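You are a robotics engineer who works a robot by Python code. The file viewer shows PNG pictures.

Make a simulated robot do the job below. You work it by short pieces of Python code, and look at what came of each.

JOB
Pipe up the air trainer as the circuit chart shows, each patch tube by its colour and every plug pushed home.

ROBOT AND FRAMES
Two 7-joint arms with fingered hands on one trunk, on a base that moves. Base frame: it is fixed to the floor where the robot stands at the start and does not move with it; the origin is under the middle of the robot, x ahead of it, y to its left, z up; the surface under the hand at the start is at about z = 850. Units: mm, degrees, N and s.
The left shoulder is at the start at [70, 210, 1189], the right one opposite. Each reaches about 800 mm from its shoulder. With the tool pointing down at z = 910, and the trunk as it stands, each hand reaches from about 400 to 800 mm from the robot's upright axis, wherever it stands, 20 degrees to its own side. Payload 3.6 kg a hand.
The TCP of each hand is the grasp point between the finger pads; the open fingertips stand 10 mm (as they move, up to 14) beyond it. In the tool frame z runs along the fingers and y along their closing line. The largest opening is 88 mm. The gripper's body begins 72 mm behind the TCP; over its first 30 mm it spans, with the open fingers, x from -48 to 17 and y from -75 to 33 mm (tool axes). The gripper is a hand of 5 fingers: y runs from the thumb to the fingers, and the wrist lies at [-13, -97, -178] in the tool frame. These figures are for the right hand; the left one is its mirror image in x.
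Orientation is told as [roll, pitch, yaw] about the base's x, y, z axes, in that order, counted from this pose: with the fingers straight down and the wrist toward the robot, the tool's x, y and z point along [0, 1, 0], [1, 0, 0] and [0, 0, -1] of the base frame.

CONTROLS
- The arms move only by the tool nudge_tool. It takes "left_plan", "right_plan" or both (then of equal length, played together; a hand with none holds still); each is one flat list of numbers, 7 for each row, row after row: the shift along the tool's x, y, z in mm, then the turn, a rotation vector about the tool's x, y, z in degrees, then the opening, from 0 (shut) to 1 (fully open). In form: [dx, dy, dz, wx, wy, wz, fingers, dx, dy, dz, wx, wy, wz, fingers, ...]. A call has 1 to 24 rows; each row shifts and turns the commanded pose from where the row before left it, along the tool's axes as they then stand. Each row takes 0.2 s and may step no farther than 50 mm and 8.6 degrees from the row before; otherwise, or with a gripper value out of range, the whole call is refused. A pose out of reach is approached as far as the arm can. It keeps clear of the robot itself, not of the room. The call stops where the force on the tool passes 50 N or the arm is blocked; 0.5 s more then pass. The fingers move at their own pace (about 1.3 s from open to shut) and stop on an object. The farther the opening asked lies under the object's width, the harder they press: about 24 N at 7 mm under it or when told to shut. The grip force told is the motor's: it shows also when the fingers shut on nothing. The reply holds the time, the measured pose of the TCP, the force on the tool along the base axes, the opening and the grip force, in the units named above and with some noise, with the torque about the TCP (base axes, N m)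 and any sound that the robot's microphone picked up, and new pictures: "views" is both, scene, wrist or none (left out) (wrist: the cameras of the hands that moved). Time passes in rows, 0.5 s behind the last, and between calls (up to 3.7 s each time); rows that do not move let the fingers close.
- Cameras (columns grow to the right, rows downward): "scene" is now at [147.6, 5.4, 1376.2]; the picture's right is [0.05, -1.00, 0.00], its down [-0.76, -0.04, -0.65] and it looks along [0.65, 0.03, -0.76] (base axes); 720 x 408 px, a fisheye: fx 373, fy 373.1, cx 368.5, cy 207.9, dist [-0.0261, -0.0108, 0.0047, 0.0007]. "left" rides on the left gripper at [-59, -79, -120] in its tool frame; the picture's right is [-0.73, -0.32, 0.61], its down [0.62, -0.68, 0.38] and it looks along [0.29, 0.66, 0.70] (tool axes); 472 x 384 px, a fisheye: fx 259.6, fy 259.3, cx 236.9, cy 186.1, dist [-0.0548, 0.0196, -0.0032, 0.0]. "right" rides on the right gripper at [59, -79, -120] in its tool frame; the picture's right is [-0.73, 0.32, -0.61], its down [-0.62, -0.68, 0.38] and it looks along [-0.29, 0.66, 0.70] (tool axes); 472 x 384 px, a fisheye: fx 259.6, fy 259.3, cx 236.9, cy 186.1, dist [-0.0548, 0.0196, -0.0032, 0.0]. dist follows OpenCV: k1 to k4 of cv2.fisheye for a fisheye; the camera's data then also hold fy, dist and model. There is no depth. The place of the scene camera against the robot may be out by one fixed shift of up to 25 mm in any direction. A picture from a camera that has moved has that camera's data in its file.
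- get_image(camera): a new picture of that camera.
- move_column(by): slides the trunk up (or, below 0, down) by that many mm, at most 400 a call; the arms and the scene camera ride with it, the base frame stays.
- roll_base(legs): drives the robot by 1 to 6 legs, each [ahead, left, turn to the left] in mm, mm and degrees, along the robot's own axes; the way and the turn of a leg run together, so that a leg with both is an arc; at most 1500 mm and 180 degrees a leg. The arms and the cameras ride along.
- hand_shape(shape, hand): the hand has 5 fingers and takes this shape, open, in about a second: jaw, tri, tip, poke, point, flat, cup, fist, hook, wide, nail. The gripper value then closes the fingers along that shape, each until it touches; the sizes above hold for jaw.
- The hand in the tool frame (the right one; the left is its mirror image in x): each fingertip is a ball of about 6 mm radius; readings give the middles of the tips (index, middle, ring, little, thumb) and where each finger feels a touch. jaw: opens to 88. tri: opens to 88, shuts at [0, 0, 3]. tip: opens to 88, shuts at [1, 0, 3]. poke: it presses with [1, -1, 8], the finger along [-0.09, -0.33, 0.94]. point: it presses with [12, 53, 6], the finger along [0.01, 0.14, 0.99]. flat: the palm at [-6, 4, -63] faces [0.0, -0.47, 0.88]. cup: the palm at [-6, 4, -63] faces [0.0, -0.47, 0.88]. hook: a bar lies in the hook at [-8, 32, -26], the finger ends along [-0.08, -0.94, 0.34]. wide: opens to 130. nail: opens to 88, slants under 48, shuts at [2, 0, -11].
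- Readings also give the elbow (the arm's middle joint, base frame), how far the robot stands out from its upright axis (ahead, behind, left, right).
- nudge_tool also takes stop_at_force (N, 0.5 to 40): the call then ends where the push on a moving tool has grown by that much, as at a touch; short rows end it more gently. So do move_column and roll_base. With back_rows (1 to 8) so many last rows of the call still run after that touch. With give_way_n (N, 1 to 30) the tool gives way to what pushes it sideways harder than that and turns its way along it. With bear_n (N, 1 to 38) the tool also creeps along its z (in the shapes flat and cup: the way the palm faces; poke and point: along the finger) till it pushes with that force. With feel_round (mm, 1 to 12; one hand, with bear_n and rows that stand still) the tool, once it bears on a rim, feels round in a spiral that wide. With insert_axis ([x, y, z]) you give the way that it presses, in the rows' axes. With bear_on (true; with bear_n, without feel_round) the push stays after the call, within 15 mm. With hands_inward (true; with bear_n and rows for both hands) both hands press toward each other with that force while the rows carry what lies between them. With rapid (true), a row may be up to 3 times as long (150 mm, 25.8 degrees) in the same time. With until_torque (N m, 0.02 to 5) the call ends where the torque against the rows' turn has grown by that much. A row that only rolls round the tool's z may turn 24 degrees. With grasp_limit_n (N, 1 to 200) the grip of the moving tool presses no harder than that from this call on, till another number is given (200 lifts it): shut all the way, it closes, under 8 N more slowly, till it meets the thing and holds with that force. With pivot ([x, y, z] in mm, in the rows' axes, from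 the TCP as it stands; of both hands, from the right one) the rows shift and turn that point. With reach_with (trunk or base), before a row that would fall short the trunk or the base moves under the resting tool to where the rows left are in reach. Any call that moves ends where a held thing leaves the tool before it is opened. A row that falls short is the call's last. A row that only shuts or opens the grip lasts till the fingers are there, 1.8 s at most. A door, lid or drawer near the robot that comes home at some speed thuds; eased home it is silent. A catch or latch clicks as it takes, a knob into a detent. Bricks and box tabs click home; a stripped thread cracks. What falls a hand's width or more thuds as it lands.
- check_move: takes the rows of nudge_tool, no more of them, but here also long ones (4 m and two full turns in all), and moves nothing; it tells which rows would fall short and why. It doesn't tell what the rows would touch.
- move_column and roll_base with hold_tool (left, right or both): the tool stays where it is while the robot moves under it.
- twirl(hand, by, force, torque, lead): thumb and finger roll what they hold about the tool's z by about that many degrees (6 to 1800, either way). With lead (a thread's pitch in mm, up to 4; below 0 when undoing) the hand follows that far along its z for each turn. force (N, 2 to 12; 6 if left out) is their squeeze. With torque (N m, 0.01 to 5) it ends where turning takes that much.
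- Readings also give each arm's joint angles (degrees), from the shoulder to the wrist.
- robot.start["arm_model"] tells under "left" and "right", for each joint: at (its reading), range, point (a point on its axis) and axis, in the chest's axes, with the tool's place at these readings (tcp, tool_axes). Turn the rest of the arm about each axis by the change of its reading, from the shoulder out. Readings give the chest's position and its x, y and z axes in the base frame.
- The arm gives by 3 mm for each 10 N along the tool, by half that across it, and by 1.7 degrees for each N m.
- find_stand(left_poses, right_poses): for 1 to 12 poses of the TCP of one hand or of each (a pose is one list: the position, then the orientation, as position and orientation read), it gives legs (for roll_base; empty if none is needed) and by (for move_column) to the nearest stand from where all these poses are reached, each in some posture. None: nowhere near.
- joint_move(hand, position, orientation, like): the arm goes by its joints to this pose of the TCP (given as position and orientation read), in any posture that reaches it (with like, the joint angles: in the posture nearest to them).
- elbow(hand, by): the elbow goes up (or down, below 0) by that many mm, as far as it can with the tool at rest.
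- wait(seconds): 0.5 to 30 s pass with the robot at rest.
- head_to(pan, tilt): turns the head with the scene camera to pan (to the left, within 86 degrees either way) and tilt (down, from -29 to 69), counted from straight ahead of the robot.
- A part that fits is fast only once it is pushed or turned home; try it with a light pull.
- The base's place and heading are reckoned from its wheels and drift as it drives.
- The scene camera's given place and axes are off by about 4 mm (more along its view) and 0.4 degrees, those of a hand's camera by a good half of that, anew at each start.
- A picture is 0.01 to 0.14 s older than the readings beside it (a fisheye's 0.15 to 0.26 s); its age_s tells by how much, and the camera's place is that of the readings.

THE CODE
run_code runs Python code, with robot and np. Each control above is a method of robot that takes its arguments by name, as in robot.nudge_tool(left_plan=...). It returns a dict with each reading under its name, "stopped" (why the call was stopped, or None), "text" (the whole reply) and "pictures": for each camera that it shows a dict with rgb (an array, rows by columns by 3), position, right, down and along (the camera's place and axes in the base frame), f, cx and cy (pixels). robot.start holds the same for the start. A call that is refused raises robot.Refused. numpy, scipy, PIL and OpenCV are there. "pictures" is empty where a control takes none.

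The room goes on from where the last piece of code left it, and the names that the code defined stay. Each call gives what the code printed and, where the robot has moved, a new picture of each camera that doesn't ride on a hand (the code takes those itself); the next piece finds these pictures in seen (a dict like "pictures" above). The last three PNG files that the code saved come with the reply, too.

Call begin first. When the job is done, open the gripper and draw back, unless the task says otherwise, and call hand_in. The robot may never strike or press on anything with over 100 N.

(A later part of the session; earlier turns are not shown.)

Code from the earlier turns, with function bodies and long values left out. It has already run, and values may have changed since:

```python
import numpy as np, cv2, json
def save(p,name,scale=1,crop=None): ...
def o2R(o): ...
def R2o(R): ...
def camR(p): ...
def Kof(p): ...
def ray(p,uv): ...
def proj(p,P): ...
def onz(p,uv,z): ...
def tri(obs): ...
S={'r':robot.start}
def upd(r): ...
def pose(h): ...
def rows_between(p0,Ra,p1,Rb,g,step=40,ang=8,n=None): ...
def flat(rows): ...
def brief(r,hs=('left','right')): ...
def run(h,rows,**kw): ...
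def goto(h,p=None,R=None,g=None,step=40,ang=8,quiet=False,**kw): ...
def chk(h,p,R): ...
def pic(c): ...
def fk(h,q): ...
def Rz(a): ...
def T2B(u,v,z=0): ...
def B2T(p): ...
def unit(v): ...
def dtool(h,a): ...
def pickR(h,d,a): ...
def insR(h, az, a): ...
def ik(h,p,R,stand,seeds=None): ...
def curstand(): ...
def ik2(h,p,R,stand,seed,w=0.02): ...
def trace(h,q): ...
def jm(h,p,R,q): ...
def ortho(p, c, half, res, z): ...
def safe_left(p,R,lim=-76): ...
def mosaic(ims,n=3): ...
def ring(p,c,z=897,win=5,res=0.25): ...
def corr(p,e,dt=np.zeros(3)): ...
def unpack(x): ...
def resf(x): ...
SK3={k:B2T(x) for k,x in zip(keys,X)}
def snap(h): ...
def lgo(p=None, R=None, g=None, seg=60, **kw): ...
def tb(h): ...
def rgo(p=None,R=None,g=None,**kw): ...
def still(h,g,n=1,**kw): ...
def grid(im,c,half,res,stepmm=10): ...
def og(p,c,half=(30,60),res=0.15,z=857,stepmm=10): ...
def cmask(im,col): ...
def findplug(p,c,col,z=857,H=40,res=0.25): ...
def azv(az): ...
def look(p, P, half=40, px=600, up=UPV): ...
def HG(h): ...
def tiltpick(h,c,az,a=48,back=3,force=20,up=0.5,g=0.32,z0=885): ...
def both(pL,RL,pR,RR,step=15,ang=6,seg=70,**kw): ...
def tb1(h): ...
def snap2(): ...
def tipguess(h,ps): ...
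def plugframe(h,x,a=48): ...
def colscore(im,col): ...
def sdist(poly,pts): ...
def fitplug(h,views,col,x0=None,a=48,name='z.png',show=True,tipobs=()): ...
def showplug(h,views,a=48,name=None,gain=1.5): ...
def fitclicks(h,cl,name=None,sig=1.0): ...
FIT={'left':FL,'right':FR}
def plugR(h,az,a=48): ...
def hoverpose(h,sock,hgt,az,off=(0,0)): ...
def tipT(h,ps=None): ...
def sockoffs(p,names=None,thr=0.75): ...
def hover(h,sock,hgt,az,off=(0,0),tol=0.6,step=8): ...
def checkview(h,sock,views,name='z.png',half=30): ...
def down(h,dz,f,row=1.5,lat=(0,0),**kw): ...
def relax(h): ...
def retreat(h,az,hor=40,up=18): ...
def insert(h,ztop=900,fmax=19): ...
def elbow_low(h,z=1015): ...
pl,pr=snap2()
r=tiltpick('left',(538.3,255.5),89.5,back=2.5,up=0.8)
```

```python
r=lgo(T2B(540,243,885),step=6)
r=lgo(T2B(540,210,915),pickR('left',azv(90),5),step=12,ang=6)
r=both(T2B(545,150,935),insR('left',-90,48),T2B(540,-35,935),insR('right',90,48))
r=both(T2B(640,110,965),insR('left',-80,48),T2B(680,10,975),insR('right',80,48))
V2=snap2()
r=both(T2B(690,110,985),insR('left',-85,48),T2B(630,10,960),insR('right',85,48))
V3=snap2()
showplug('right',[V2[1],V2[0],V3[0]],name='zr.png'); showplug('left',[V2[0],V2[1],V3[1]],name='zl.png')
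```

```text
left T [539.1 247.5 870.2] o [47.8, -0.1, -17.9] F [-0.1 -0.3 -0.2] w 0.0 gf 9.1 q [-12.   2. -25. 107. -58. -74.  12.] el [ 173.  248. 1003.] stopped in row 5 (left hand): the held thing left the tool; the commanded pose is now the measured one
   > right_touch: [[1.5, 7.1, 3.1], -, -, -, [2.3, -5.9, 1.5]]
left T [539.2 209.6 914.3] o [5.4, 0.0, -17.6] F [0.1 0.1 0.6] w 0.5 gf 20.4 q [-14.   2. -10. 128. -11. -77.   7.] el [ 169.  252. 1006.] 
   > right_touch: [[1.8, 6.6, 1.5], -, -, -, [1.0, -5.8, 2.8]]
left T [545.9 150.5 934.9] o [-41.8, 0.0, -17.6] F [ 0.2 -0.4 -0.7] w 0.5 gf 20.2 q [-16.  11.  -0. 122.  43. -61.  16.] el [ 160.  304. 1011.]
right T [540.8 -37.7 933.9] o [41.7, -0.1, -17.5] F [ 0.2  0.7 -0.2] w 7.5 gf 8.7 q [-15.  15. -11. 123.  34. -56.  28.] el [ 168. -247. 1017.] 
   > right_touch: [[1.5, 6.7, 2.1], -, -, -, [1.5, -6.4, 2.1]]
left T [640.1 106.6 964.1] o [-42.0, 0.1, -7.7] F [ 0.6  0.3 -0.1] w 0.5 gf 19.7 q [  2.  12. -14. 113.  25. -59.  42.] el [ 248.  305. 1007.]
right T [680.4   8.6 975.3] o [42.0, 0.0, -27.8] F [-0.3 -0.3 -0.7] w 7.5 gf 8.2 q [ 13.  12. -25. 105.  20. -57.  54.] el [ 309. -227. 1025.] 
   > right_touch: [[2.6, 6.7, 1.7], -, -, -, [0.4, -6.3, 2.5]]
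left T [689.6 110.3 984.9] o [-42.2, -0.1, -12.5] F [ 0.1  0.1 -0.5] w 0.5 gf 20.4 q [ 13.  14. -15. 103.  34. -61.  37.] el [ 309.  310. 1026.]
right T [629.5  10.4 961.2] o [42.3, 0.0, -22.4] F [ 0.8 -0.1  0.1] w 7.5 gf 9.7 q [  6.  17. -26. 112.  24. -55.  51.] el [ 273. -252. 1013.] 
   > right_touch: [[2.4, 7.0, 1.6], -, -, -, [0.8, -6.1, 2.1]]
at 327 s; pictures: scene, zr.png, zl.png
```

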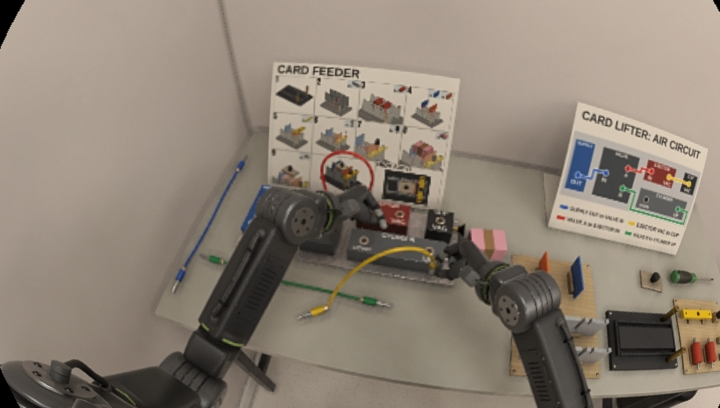

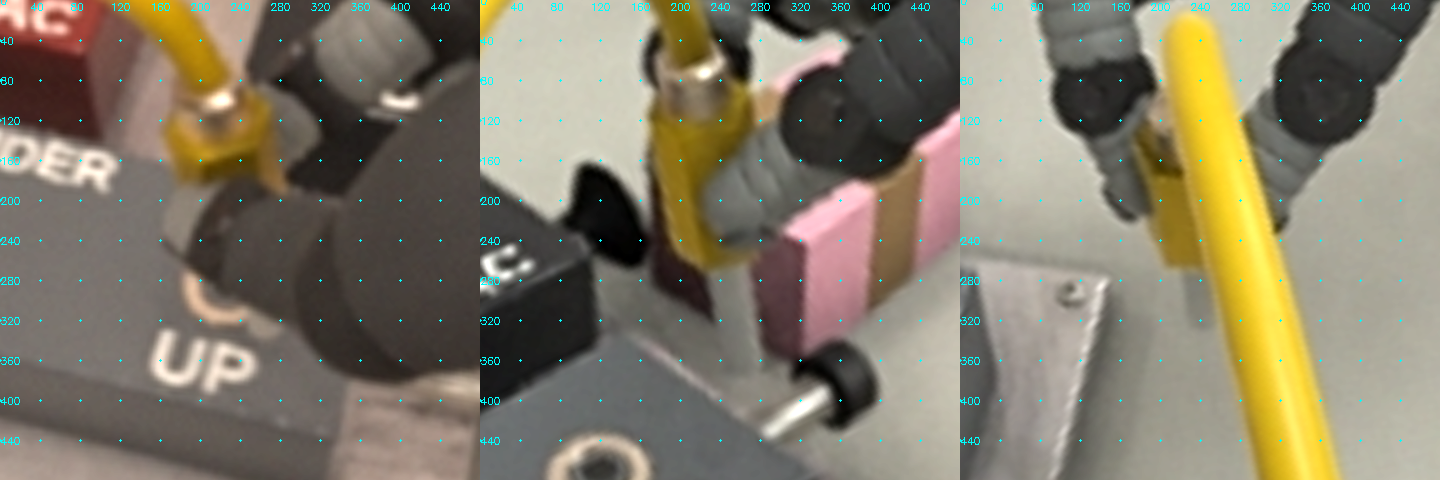

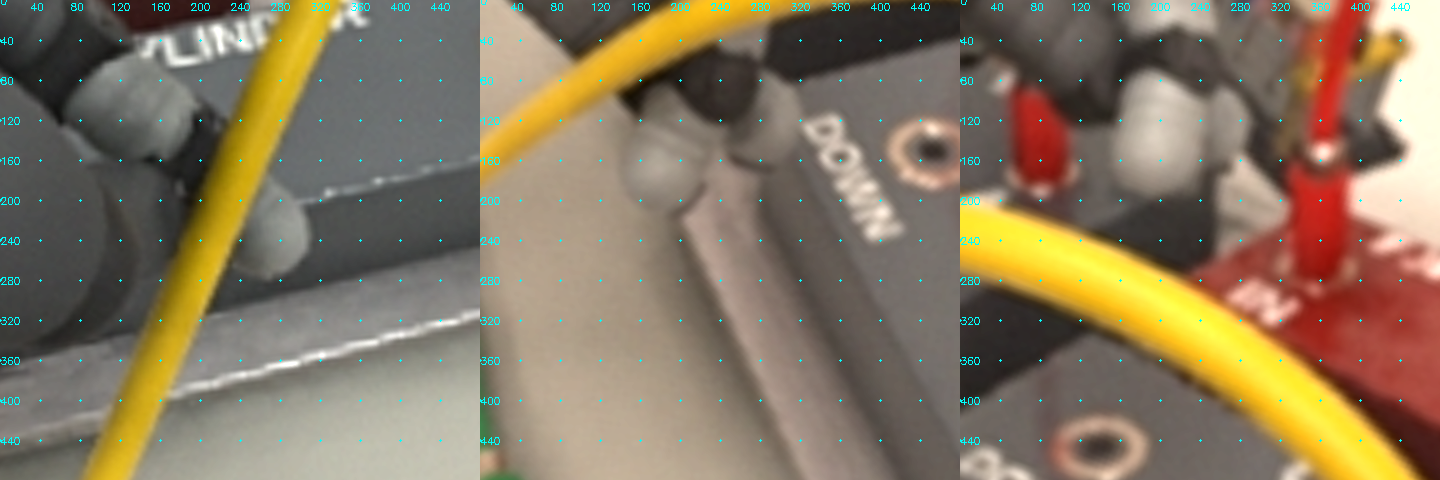

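```python
class Halt(Exception): pass
def must(r):
    if r['stopped']: raise Halt(r['stopped'])
    return r
r=still('left',0.32)
must(lgo(T2B(660,220,1010)))
must(lgo(T2B(570,270,960),pickR('left',azv(90),-10)))
must(rgo(T2B(545,-10,945),insR('right',90,48),step=12))
must(rgo(T2B(535,-45,910),pickR('right',azv(-90),-5),step=10,ang=5))
must(lgo(T2B(538,260,905),pickR('left',azv(90),10)))
pl,pr=snap2(); print(findplug(pl,(536,241),'yellow',H=60))
save(og(pl,(536,241),(45,70)),'o.png'); save(mosaic([pl['rgb'],pr['rgb']],2),'r.png',1.6)
```

```text
left T [689.7 110.1 985.1] o [-42.2, -0.1, -12.5] F [ 0.4 -0.5  0.6] w 27.5 gf 0.1 q [ 14.  14. -15. 103.  34. -61.  37.] el [ 309.  310. 1026.] 
   > right_touch: [[0.2, 7.4, 2.4], -, -, -, [0.6, -6.5, 3.1]]
left T [ 661.1  220.3 1011. ] o [-42.2, -0.1, -12.5] F [ 0.  -0.1 -0.4] w 27.5 gf 0.1 q [  7.  27.  -3. 110.  52. -64.  31.] el [ 279.  387. 1045.] 
   > right_touch: [[0.9, 7.3, 2.2], -, -, -, [0.0, -5.3, 2.1]]
left T [570.  270.1 960.3] o [-10.1, -0.1, -17.6] F [-1.   0.2  0.1] w 27.5 gf 0.0 q [ -7.  38.  -7. 127.  29. -71.  31.] el [ 210.  431. 1066.] 
   > right_touch: [[1.0, 7.4, 1.3], -, -, -, [1.5, -5.8, 1.4]]
right T [546.5  -9.5 944.6] o [41.9, 0.1, -17.8] F [ 0.3 -0.2 -0.5] w 7.1 gf 8.8 q [ -7.  26. -26. 123.  26. -50.  49.] el [ 206. -299. 1028.] 
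   > right_touch: [[1.6, 7.6, 1.9], -, -, -, [1.9, -6.1, 2.0]]
right T [534.4 -44.8 909.6] o [5.3, 0.1, -17.3] F [ 0.1  0.3 -0.4] w 7.2 gf 8.5 q [ -1.  22. -38. 124.  -5. -79.  46.] el [ 230. -270. 1017.] 
   > right_touch: [[2.4, 7.4, 1.6], -, -, -, [0.5, -6.6, 1.4]]
left T [536.7 258.1 905. ] o [10.2, 0.0, -17.2] F [0. 0. 0.] w 27.5 gf 0.1 q [ -9.  32. -22. 127.  -3. -78.  33.] el [ 199.  399. 1045.] 
   > right_touch: [[1.5, 7.8, 2.2], -, -, -, [0.8, -5.8, 1.7]]
(array([562.8, 223.4]), np.float64(105.36044378635506), array([67.9, 20.8]))
at 340 s; pictures: scene, o.png, r.png
```

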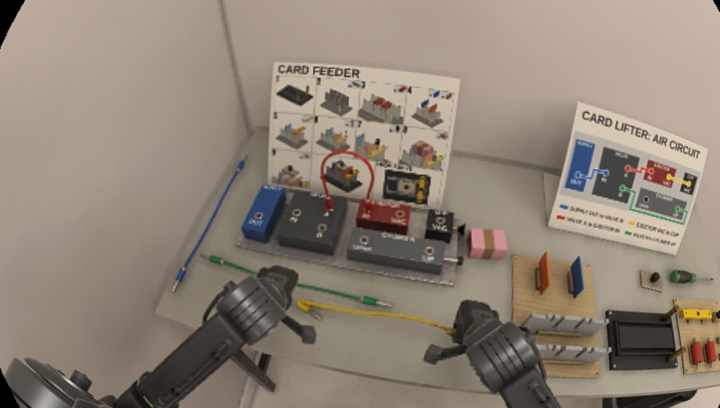

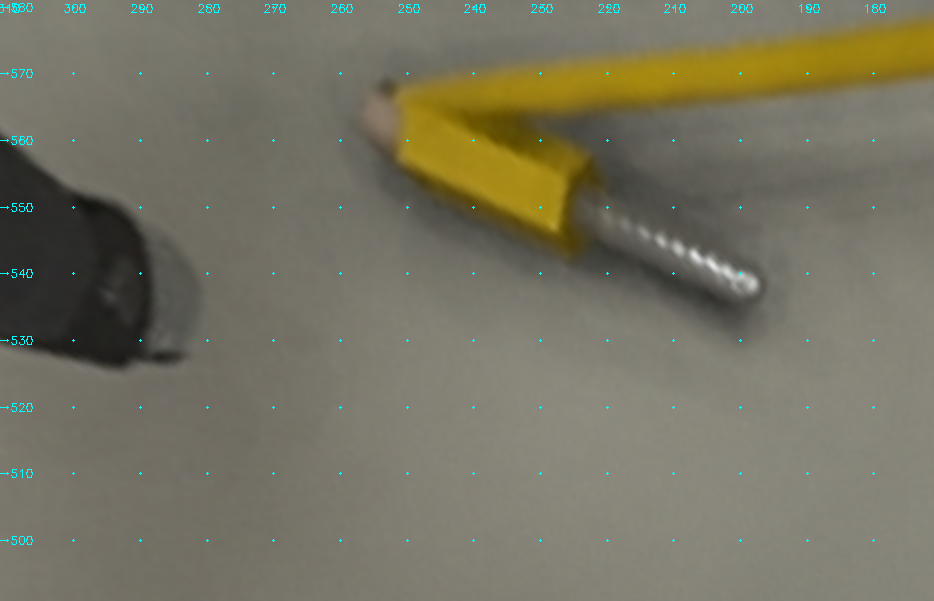

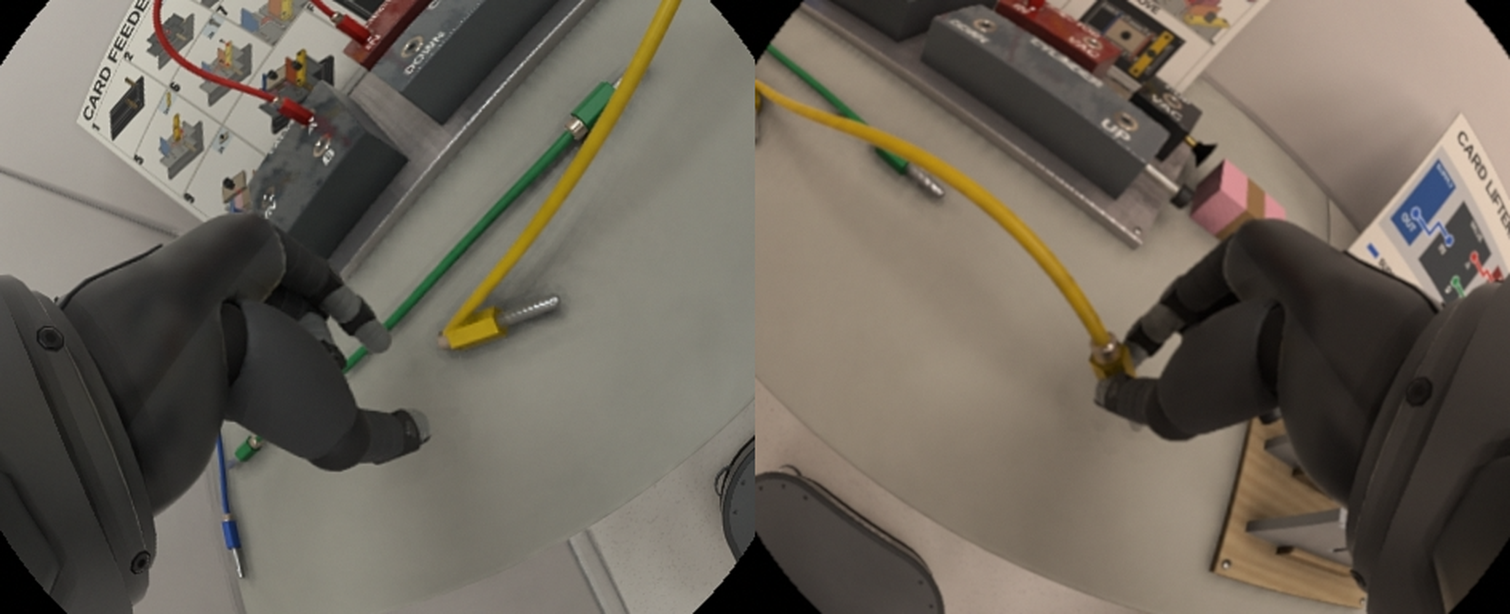

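```python
must(lgo(T2B(530,270,940),pickR('left',azv(90),10)))
must(rgo(T2B(535,-45,935),step=8))
r=upd(robot.roll_base(legs=[[0,-50,0]])); print(r['stopped'])
r=upd(robot.roll_base(legs=[[0,-50,0]])); print(r['stopped'],B2T(r['chest position'])); tb('right')
pl,pr=snap2(); print(findplug(pl,(545,160),'yellow',H=60))
save(og(pl,(545,160),(45,70)),'o.png'); save(mosaic([pl['rgb'],pr['rgb']],2),'r.png',1.6)
```

```text
left T [529.5 270.2 940.3] o [9.6, -0.1, -17.6] F [-0.2  0.2  0.8] w 27.5 gf 0.0 q [-15.  -0.   2. 134.  -7. -81.  -6.] el [ 161.  244. 1004.] 
   > right_touch: [[2.0, 7.6, 2.4], -, -, -, [1.2, -6.5, 1.8]]
right T [531.9 -44.1 933.3] o [5.2, 0.1, -17.3] F [-0.  -0.3 -0.1] w 5.4 gf 8.9 q [-11.   1. -22. 128. -11. -81.  20.] el [ 179. -172. 1004.] 
   > right_touch: [[0.8, 8.4, 3.4], -, -, -, [-0.7, -4.7, 1.9]]
None
None [ 147.3  -66.2 1309.7]
right T [ 532.3 -146.2  935.6] o [5.2, 0.0, -17.3] F [ 0.8 -0.2  0. ] w 6.0 gf 8.7 q [-11.   1. -22. 128. -12. -81.  21.] el [ 180. -272. 1003.] 
   > right_touch: [[1.7, 7.8, 3.1], -, -, -, [-0.4, -5.1, 1.5]]
(array([547.5, 156.3]), np.float64(66.7214755253872), array([27.5, 14.3]))
at 346 s; pictures: scene, o.png, r.png
```

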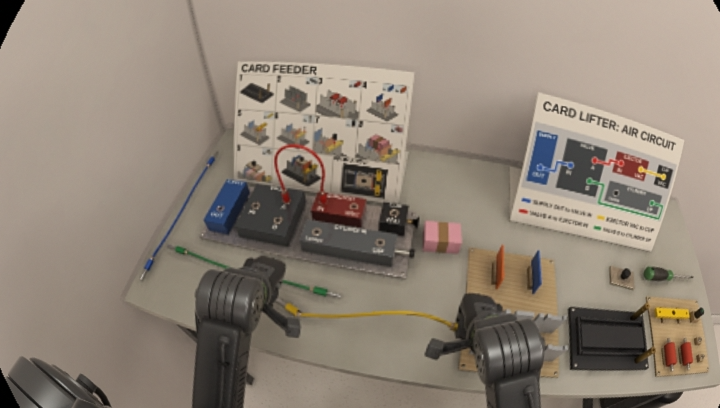

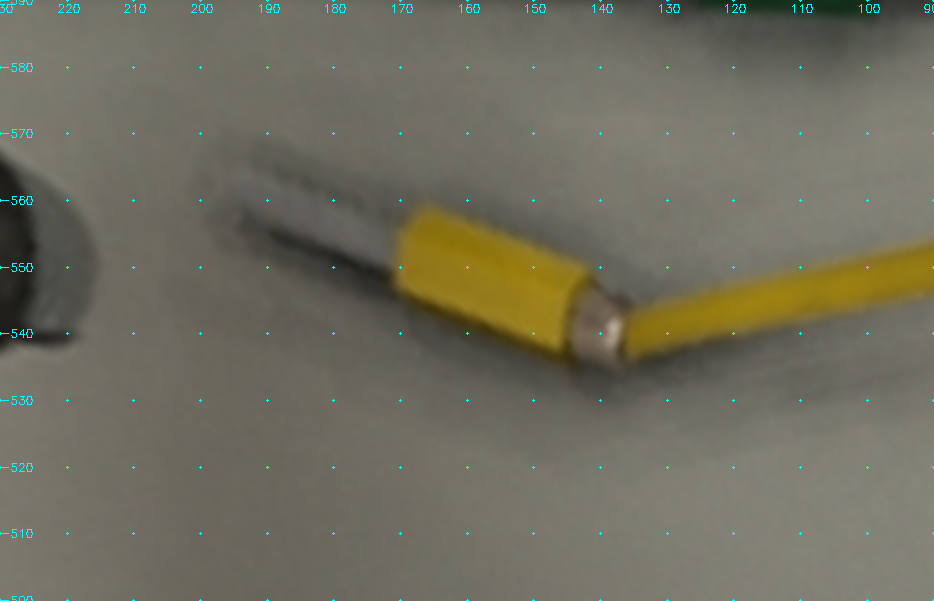

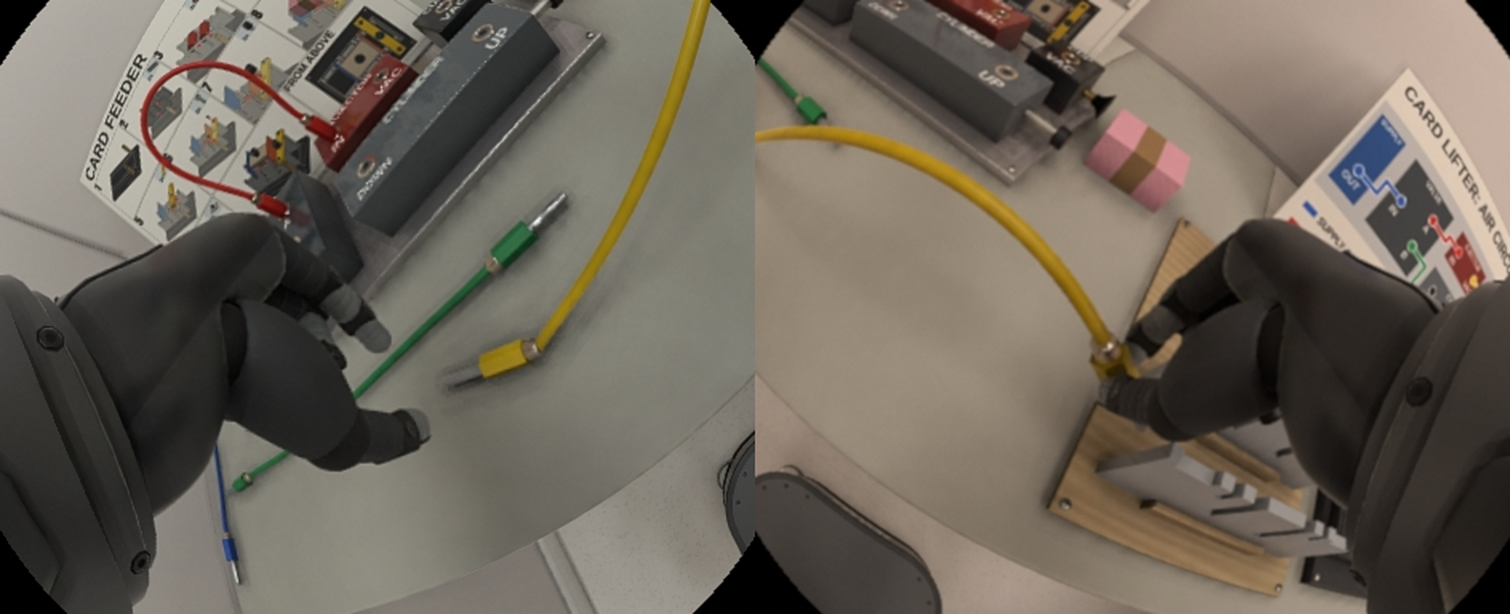

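```python
r=tiltpick('left',(547.5,156.3),69,back=2.5,up=0,force=15)
def testlift(h,dz=6):
    r=goto(h,pose(h)[0]+[0,0,dz],quiet=True,step=1.5); r2=r if r['stopped'] else upd(robot.wait(seconds=1)); tb(h); print(r2[h+'_fingertips'][0],r2[h+'_fingertips'][4],r['stopped'])
    return r
r=testlift('left')
save(snap('left')['rgb'][150:350,102:342],'z.png',3)
```

```text
left T [546.6 152.  886.1] o [47.6, 0.2, -38.7] F [ 0.5 -0.   0.6] w 27.5 gf 0.0 q [-17.  13. -24. 117. -43. -62.  -1.] el [ 152.  204. 1013.] 
   > right_touch: [[1.3, 7.3, 3.8], -, -, -, [1.4, -5.7, 2.8]]
left T [547.  152.6 870.2] o [48.0, -0.2, -38.2] F [-0.5  0.8 -1.1] w 27.5 gf 0.1 q [-17.  12. -24. 114. -46. -60.   2.] el [ 148.  202. 1016.] 
   > right_touch: [[1.4, 7.5, 2.9], -, -, -, [0.8, -6.0, 2.4]]
left T [547.6 150.4 860.1] o [48.0, -0.3, -38.3] F [-0.2 -0.5 -1.2] w 28.3 gf 0.1 q [-17.  12. -24. 112. -47. -58.   4.] el [ 150.  201. 1013.] stopped in row 6 (left hand): the force on the tool changed by as much as was asked; the commanded pose now lies on the row's line, as far along as the tool got
   > right_touch: [[1.0, 6.4, 2.2], -, -, -, [1.4, -5.9, 2.0]]
left T [547.6 150.4 860.4] o [48.1, -0.2, -38.2] F [ 0.5 -0.3  1.8] w 9.3 gf 14.8 q [-17.  12. -24. 112. -47. -58.   4.] el [ 150.  201. 1013.] 
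   > left_touch: [[-0.8, 8.5, 4.9], -, -, -, [-1.1, -9.8, 3.4]]
   > right_touch: [[1.2, 7.2, 2.6], -, -, -, [1.3, -6.3, 2.2]]
left T [547.6 150.3 860.2] o [48.1, -0.1, -38.2] F [-0.5 -0.1  0.8] w 9.3 gf 7.2 q [-17.  12. -24. 112. -47. -58.   4.] el [ 150.  201. 1013.] 
   > left_touch: [[-0.4, 5.5, 3.2], -, -, -, [-1.2, -8.0, 3.1]]
   > right_touch: [[1.7, 7.1, 2.2], -, -, -, [1.1, -5.7, 1.7]]
[-0.8, 9.1, 2.9] [-0.2, -12.0, 1.9]
left T [547.8 150.8 864.4] o [48.0, -0.1, -38.3] F [ 0.5 -0.2  0.3] w 9.5 gf 6.4 q [-17.  12. -24. 113. -46. -58.   3.] el [ 150.  201. 1013.] 
   > left_touch: [[0.2, 5.6, 3.0], -, -, -, [-0.8, -8.1, 4.0]]
   > right_touch: [[1.5, 7.0, 2.6], -, -, -, [0.6, -6.2, 0.6]]
[-0.8, 9.1, 2.9] [-1.5, -12.5, 1.6] None
at 357 s; pictures: scene, r.png, z.png
```

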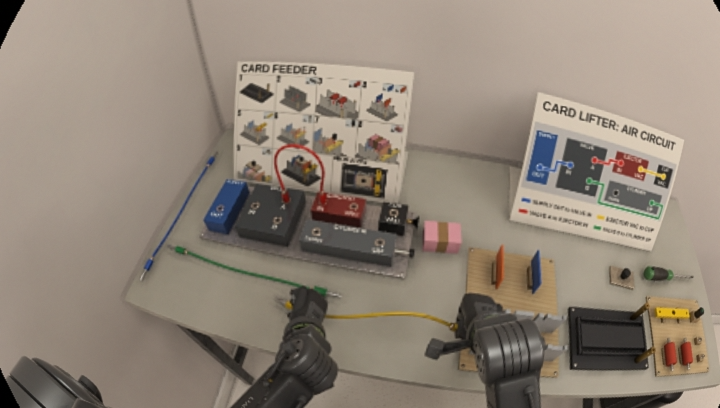

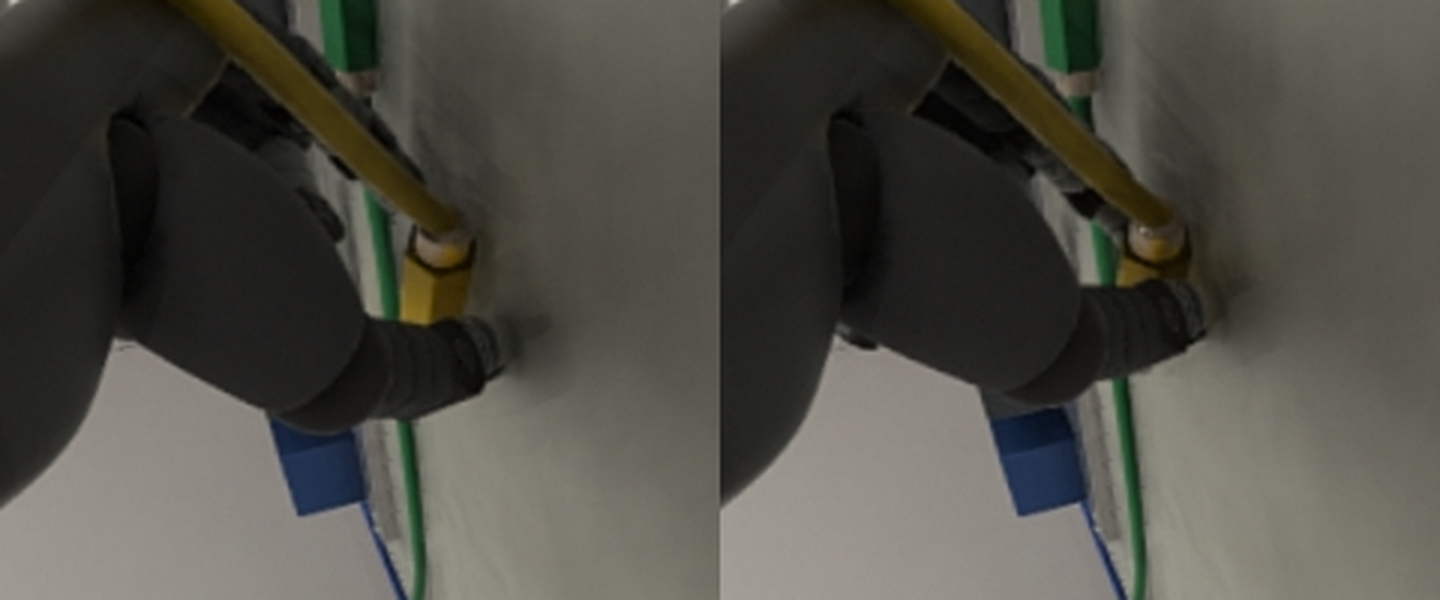

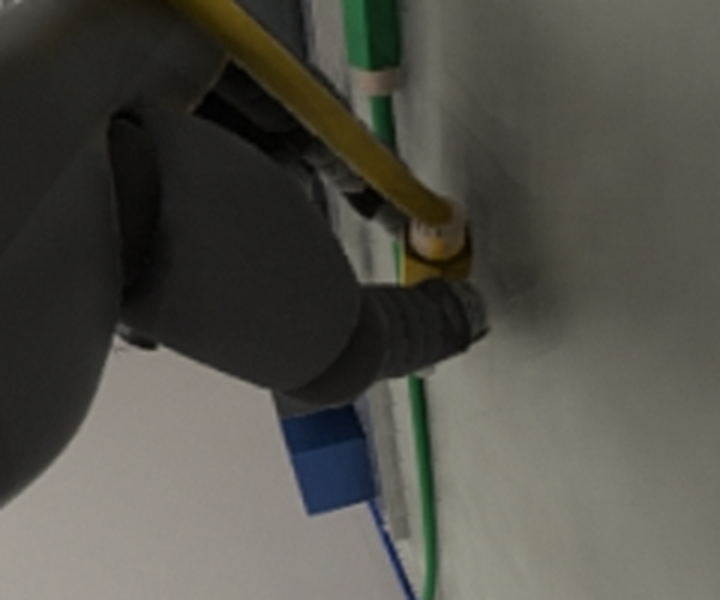

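```python
must(lgo(T2B(547,148,885),step=5))
must(lgo(T2B(545,125,915),pickR('left',azv(80),5),step=10,ang=6))
must(both(T2B(548,110,940),insR('left',-90,48),T2B(545,-80,960),insR('right',90,48)))
must(both(T2B(640,100,965),insR('left',-80,48),T2B(680,0,975),insR('right',80,48)))
V2=snap2()
must(both(T2B(690,100,985),insR('left',-85,48),T2B(635,0,960),insR('right',85,48)))
V3=snap2()
showplug('right',[V2[1],V2[0],V3[0]],name='zr.png'); showplug('left',[V2[0],V2[1],V3[1]],name='zl.png')
```

```text
left T [546.2 148.8 886.3] o [48.0, -0.1, -38.3] F [-0.3  0.   0.2] w 9.5 gf 7.0 q [-18.  12. -24. 117. -45. -62.  -0.] el [ 150.  201. 1010.] 
   > left_touch: [[0.7, 6.4, 2.8], -, -, -, [-1.8, -8.0, 2.0]]
   > right_touch: [[0.8, 6.7, 1.9], -, -, -, [1.1, -6.6, 1.5]]
left T [545.  125.3 915.7] o [5.0, -0.3, -27.5] F [-0.3 -0.4  0. ] w 9.5 gf 6.2 q [-13.  13.  -9. 127.   3. -75.   4.] el [ 175.  210. 1013.] 
   > left_touch: [[0.6, 6.5, 3.3], -, -, -, [-1.3, -7.5, 3.1]]
   > right_touch: [[0.6, 6.9, 2.0], -, -, -, [1.1, -6.5, 2.3]]
left T [548.7 111.5 940.4] o [-41.7, -0.2, -17.7] F [ 0.6  0.1 -0.3] w 9.5 gf 7.5 q [-16.  13.  10. 119.  53. -66.   9.] el [ 163.  220. 1015.]
right T [545.4 -79.9 958.1] o [42.0, 0.0, -17.7] F [ 0.1 -0.4 -0.3] w 5.8 gf 9.2 q [ -9.  13. -22. 124.  23. -59.  40.] el [ 193. -330. 1007.] 
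   > left_touch: [[-0.3, 5.9, 3.4], -, -, -, [-1.7, -8.1, 3.3]]
   > right_touch: [[1.3, 7.6, 3.1], -, -, -, [-0.6, -5.0, 2.4]]
left T [639.2  99.2 965.5] o [-42.0, -0.1, -7.4] F [0.4 0.1 0.5] w 9.7 gf 6.9 q [ -1.  14.   2. 113.  39. -63.  27.] el [ 238.  223. 1012.]
right T [680.2  -0.1 975.2] o [42.4, -0.4, -27.3] F [-0.3 -0.9 -0.5] w 6.4 gf 8.7 q [ 24.  11. -44.  98.  10. -55.  75.] el [ 360. -315. 1040.] 
   > left_touch: [[-0.7, 5.6, 2.8], -, -, -, [-1.2, -8.8, 3.1]]
   > right_touch: [[-0.1, 7.1, 2.9], -, -, -, [0.8, -5.7, 2.2]]
left T [691.3 100.5 985.8] o [-42.0, 0.1, -12.6] F [0.  0.  0.2] w 9.8 gf 7.3 q [ 11.  16.  -1. 102.  46. -66.  23.] el [ 301.  231. 1026.]
right T [635.2  -0.8 960.4] o [41.9, 0.1, -22.6] F [ 0.   0.2 -0.4] w 5.5 gf 9.2 q [ 19.  15. -46. 105.  11. -54.  73.] el [ 332. -335. 1028.] 
   > left_touch: [[0.1, 6.6, 2.8], -, -, -, [-0.9, -7.8, 3.3]]
   > right_touch: [[1.4, 6.4, 3.8], -, -, -, [1.3, -6.7, 1.8]]
at 372 s; pictures: scene, zr.png, zl.png
```

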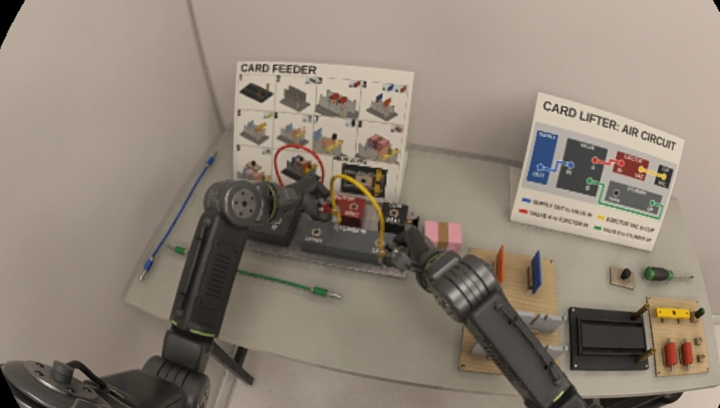

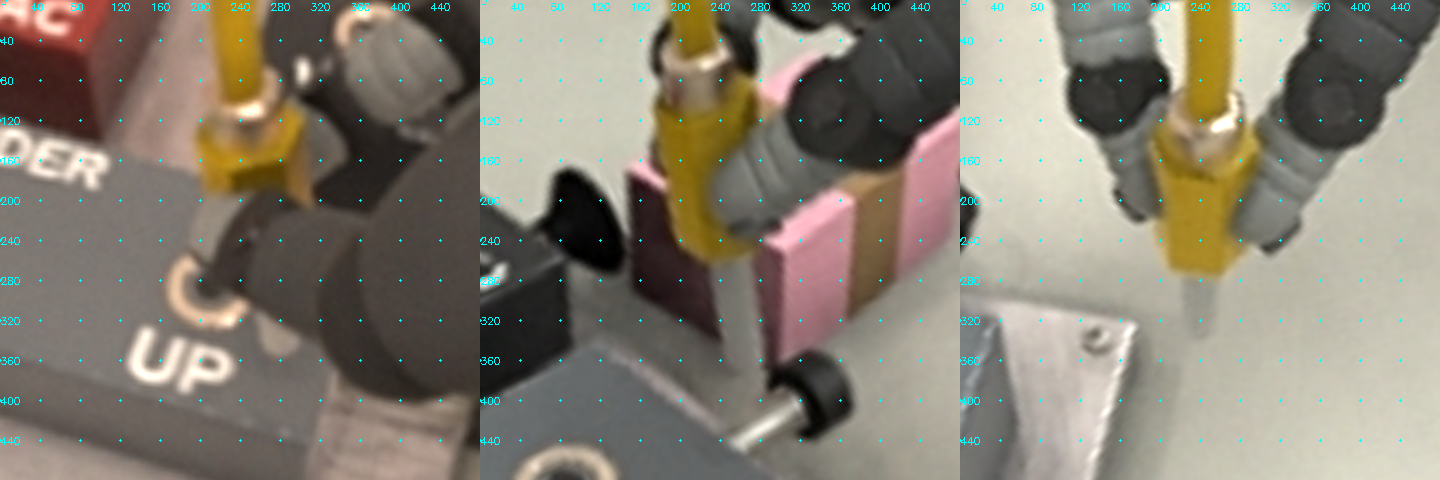

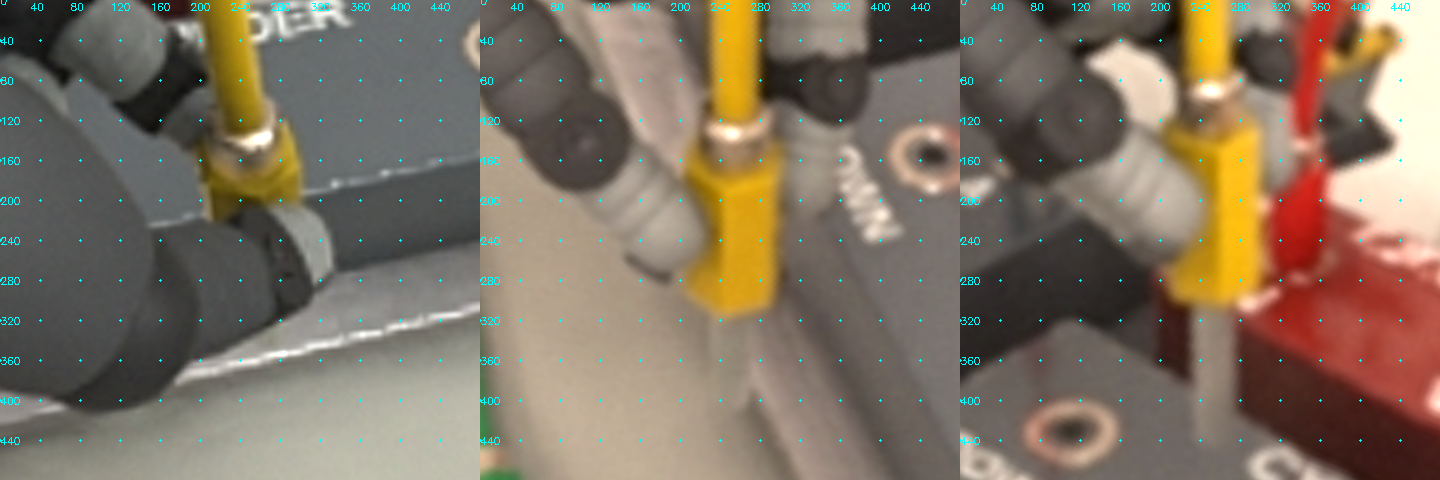

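```python
FIT['right']=fitclicks('right',[[(244,92),(281,337)],[(213,50),(264,360)],[(246,110),(236,325)]],'zr.png')
FIT['left']=fitclicks('left',[[(243,122),None],[(256,116),(249,396)],[(247,77),(256,432)]],'zl.png')
for p in V2+V3: sockoffs(p)
for az in (-10,-20,-30):
    P,R=hoverpose('left','EVAC',-30,az); q,e,m,el=ik2('left',P,R,curstand(),S['r']['left_joint angles']); print(az,np.round(q),round(e,1),B2T(el))
    for nm,v in dict(knuckle=(0,45,-60),little=(48,35,-50),midknuck=(20,38,-30),cam=(-59,-79,-120),wrist=(13,-97,-178)).items(): print('    ',nm,B2T(P+R@np.array(v)))
P,R=hoverpose('right','CUP',-30,80); q,e,m,el=ik2('right',P,R,curstand(),S['r']['right_joint angles']); print(np.round(q),round(e,1),B2T(el))
for nm,v in dict(knuckle=(0,45,-60),little=(-48,35,-50),palm=(-48,-30,-100),cam=(59,-79,-120),wrist=(-13,-97,-178)).items(): print('    ',nm,B2T(P+R@np.array(v)))
```

```text
right collar [ 15.    0.2 -12.1] tilt deg [-7.7  1.4] +- [0.4 0.4] L 62.5 tip [-34.2   1.8  29.6] pinch along 21.0 off 2.4 offs [ 0.2 -0.1 -1.2 -0.   1.2  2. ] chi2 60.8
left collar [-11.1   0.6  -7.9] tilt deg [-3. -2.] +- [0.6 0.6] L 61.8 tip [29.  -1.6 41.7] pinch along 15.4 off 2.2 offs [ 0.  -0.   0.1  0.3 -0.6 -0.4] chi2 3.1
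left UP[ 1.  -1.5]0.92 EVAC[ 1.5 -1. ]0.81 CUP[ 1.5 -1.7]0.89
right EVAC[ 0.8 -2.2]0.87 DOWN[ 0.8 -2.5]0.79
left UP[-1.2 -0.2]0.86 CUP[-1.  -0.5]0.91 DOWN[-1.5  0. ]0.91
right B[ 1.  -0.7]0.84 CUP[ 0.2 -1.5]0.88 DOWN[ 0.8 -1. ]0.82
-10 [ 23.  -9. -14.  72. -48. -69. 115.] 0.0 [ 361.6   93.3 1043.4]
     knuckle [750.5 139.2 968.6]
     little [718.5 136.  930.3]
     midknuck [752.8 132.9 932.5]
     cam [ 736.3   12.8 1048. ]
     wrist [ 642.1   11.3 1047.1]
-20 [ 21.  -4. -15.  77. -40. -63. 106.] 0.0 [ 349.5  115.6 1033.6]
     knuckle [759.7 144.2 968.6]
     little [727.6 146.7 930.3]
     midknuck [760.8 137.7 932.5]
     cam [ 723.7   22.3 1048. ]
     wrist [ 630.7   37.1 1047.1]
-30 [ 19.  -1. -13.  81. -30. -57.  94.] 0.0 [ 340.2  132.2 1028. ]
     knuckle [769.5 147.6 968.6]
     little [738.4 155.6 930.3]
     midknuck [769.6 140.9 932.5]
     cam [ 713.    33.7 1048. ]
     wrist [ 624.    64.5 1047.1]
[ 37.   3. -44.  56.  32. -26.  59.] 0.0 [ 418.7 -269.8 1077.7]
     knuckle [820.5 -49.8 952.6]
     little [805.5 -71.  909.8]
     palm [735.7 -97.5 943.7]
     cam [ 699.   -36.3 1039.4]
     wrist [ 665.3 -122.6 1022.5]
at 372 s; pictures: zr.png, zl.png
```

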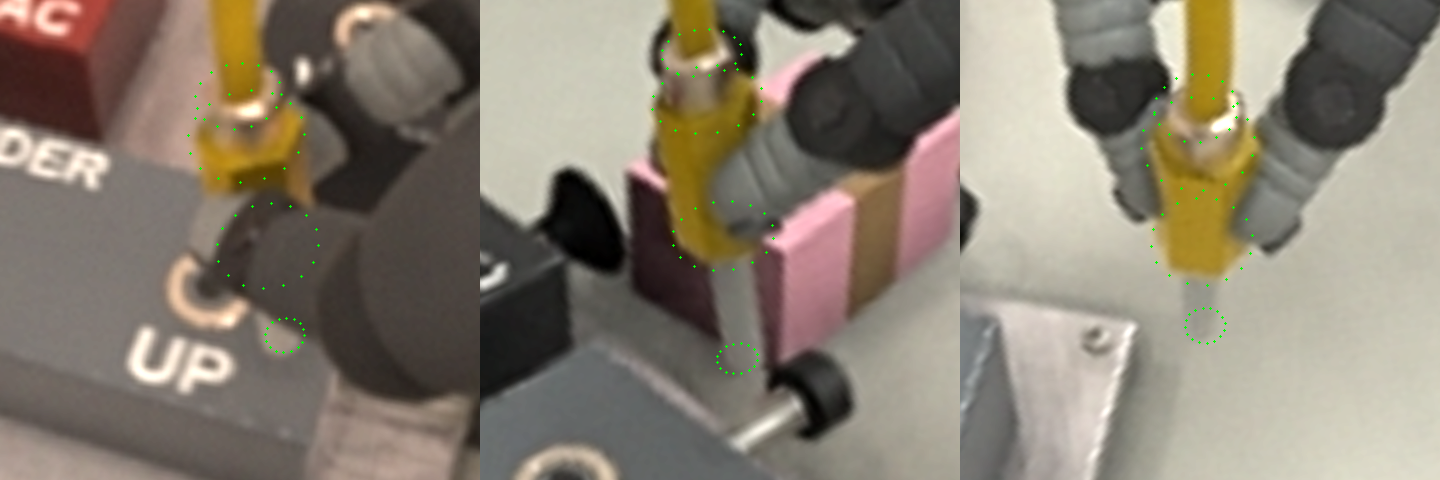

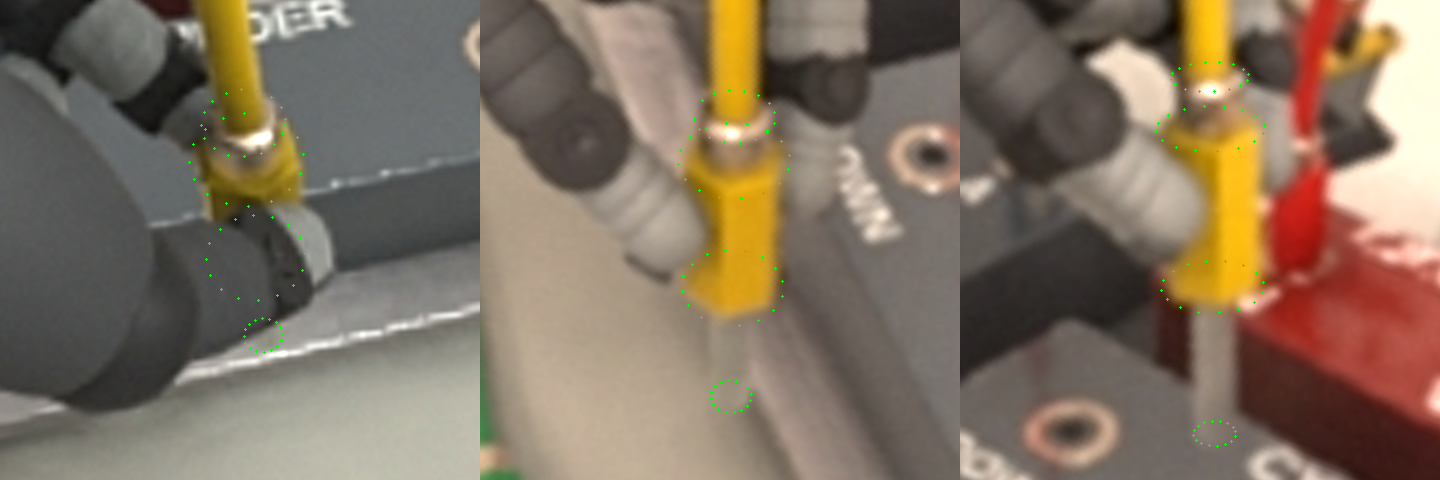

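```python
for k in SK3: SK3[k]=SK3[k]+np.array([0.3,-0.9,0])
save(np.vstack([np.hstack([og(p,(760,-70),(60,80),0.35,z,20) for p in (V2[0],V3[1],pr)]) for z in (890,900)]),'o.png')
must(both(*hoverpose('left',(735,95,900),25,-55),*hoverpose('right','CUP',25,75,(-15,-8))))
V4=snap2(); sockoffs(V4[0]); sockoffs(V4[1])
showplug('right',[V4[1],V4[0]],name='zr.png')
```

```text
left T [732.1  97.7 974.9] o [-38.9, -1.9, 17.7] F [-0.5  0.8 -0.2] w 9.8 gf 6.6 q [ 12.  10. -10. 103.   4. -60.  62.] el [ 305.  194. 1020.]
right T [766.9  -5.9 969. ] o [49.7, 1.5, -32.3] F [ 0.2 -0.5  0.9] w 5.4 gf 8.9 q [ 32.   6. -40.  77.  17. -41.  73.] el [ 396. -289. 1058.] 
   > left_touch: [[-1.3, 5.2, 2.8], -, -, -, [-0.4, -6.8, 2.9]]
   > right_touch: [[0.5, 6.5, 3.5], -, -, -, [1.5, -6.5, 2.9]]
left UP[-0.2  0. ]0.87 EVAC[0.2 0. ]0.78 CUP[ 0.2 -0.5]0.96 DOWN[-0.2  0.8]0.92
right UP[-0.8  0.2]0.89 EVAC[-0.8 -0.2]0.90 DOWN[-0.5 -0.2]0.91
at 376 s; pictures: scene, o.png, zr.png
```

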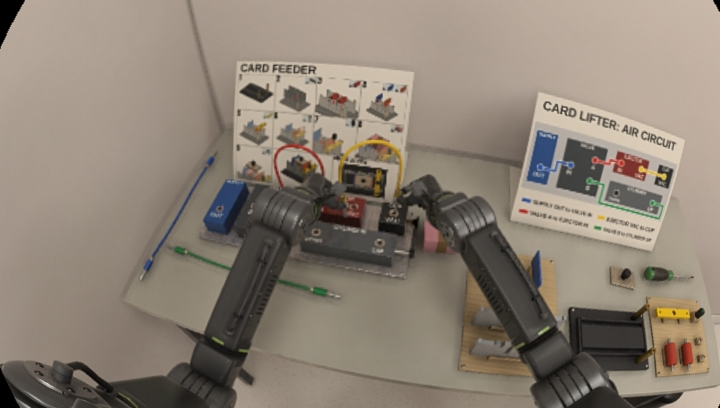

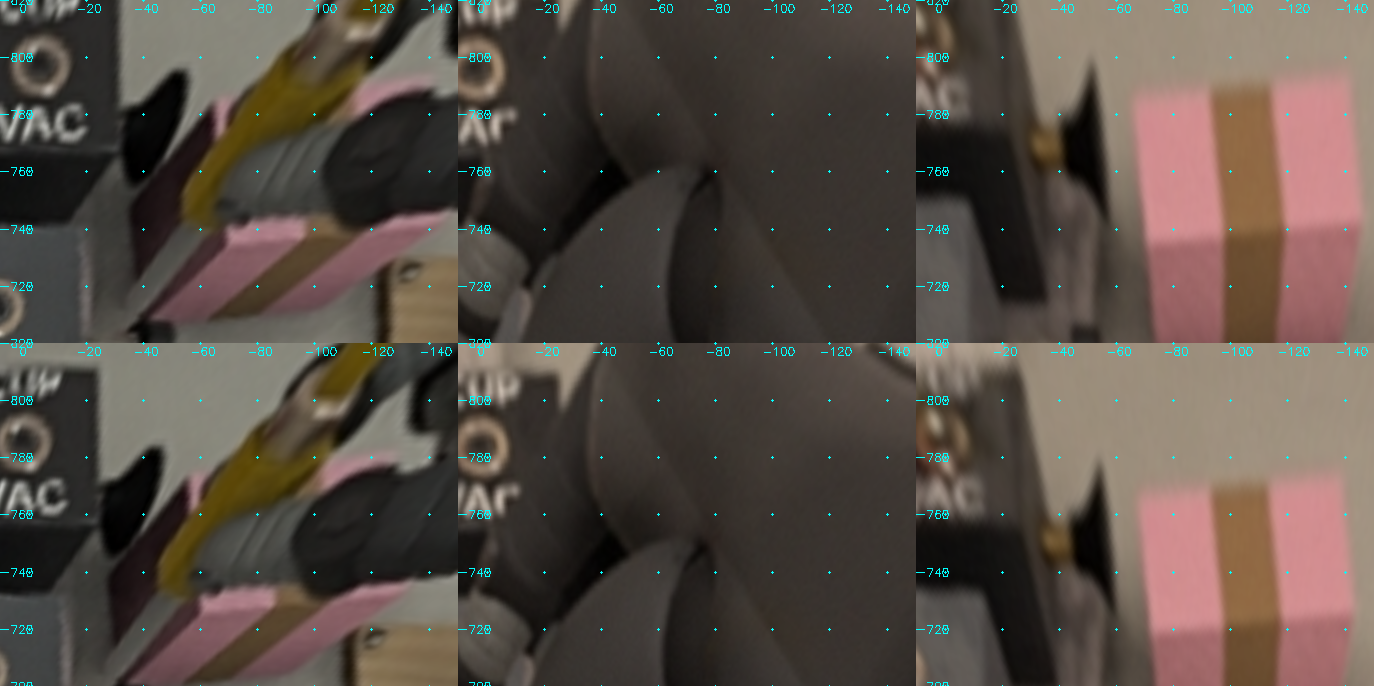

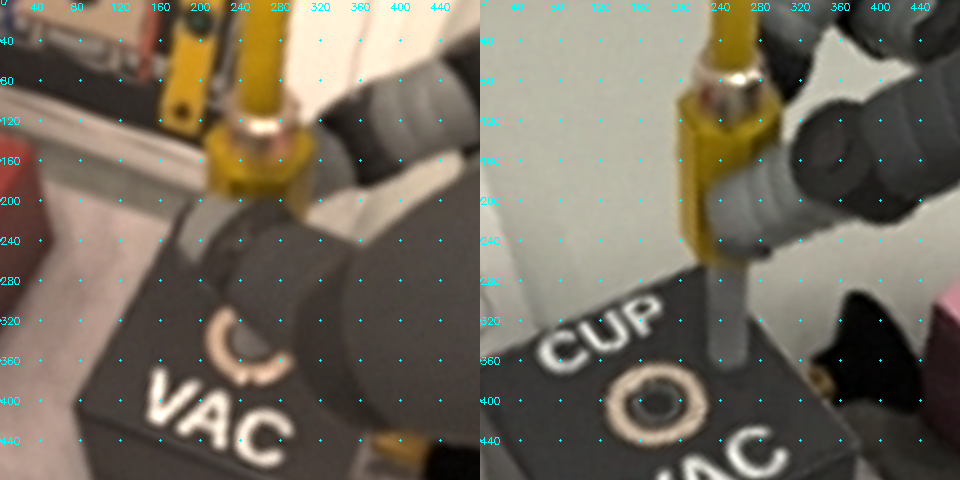

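```python
FIT['right']=fitclicks('right',[[(259,107),(250,338)],[(252,66),(245,352)]])
r=hover('right','CUP',10,75); r=hover('right','CUP',3,75)
pl,pr=snap2(); sockoffs(pl); sockoffs(pr)
checkview('right','CUP',[pl,pr])
```

```text
right collar [ 14.5  -0.4 -10.4] tilt deg [-6.7  2. ] +- [0.4 0.6] L 61.8 tip [-33.5   1.7  31.7] pinch along 19.6 off 1.3 offs [-0.1  0.   0.1 -1. ] chi2 2.8
right T [783.2   0.6 956.6] o [48.8, 2.0, -32.3] F [-0.1  0.1  0.1] w 5.4 gf 9.5 q [ 35.   3. -40.  69.  18. -38.  71.] el [ 410. -273. 1071.]
tip [783.7   2.3 910.5] target [784.1   2.6 909.7]
right T [783.4   1.1 948. ] o [48.8, 1.9, -32.4] F [-0.1  0.1 -0.1] w 5.4 gf 8.7 q [ 35.   3. -40.  67.  18. -37.  71.] el [ 409. -269. 1069.]
tip [784.1   2.8 901.9] target [784.1   2.6 902.7]
left UP[-0.2 -0.2]0.93 EVAC[0.2 0. ]0.79 CUP[ 0.  -0.5]0.79 DOWN[-0.2  0.8]0.92
right UP[-0.5 -0.5]0.80 EVAC[-0.5 -0.8]0.92 DOWN[-0.8 -1. ]0.91
at 381 s; pictures: scene, z.png
```

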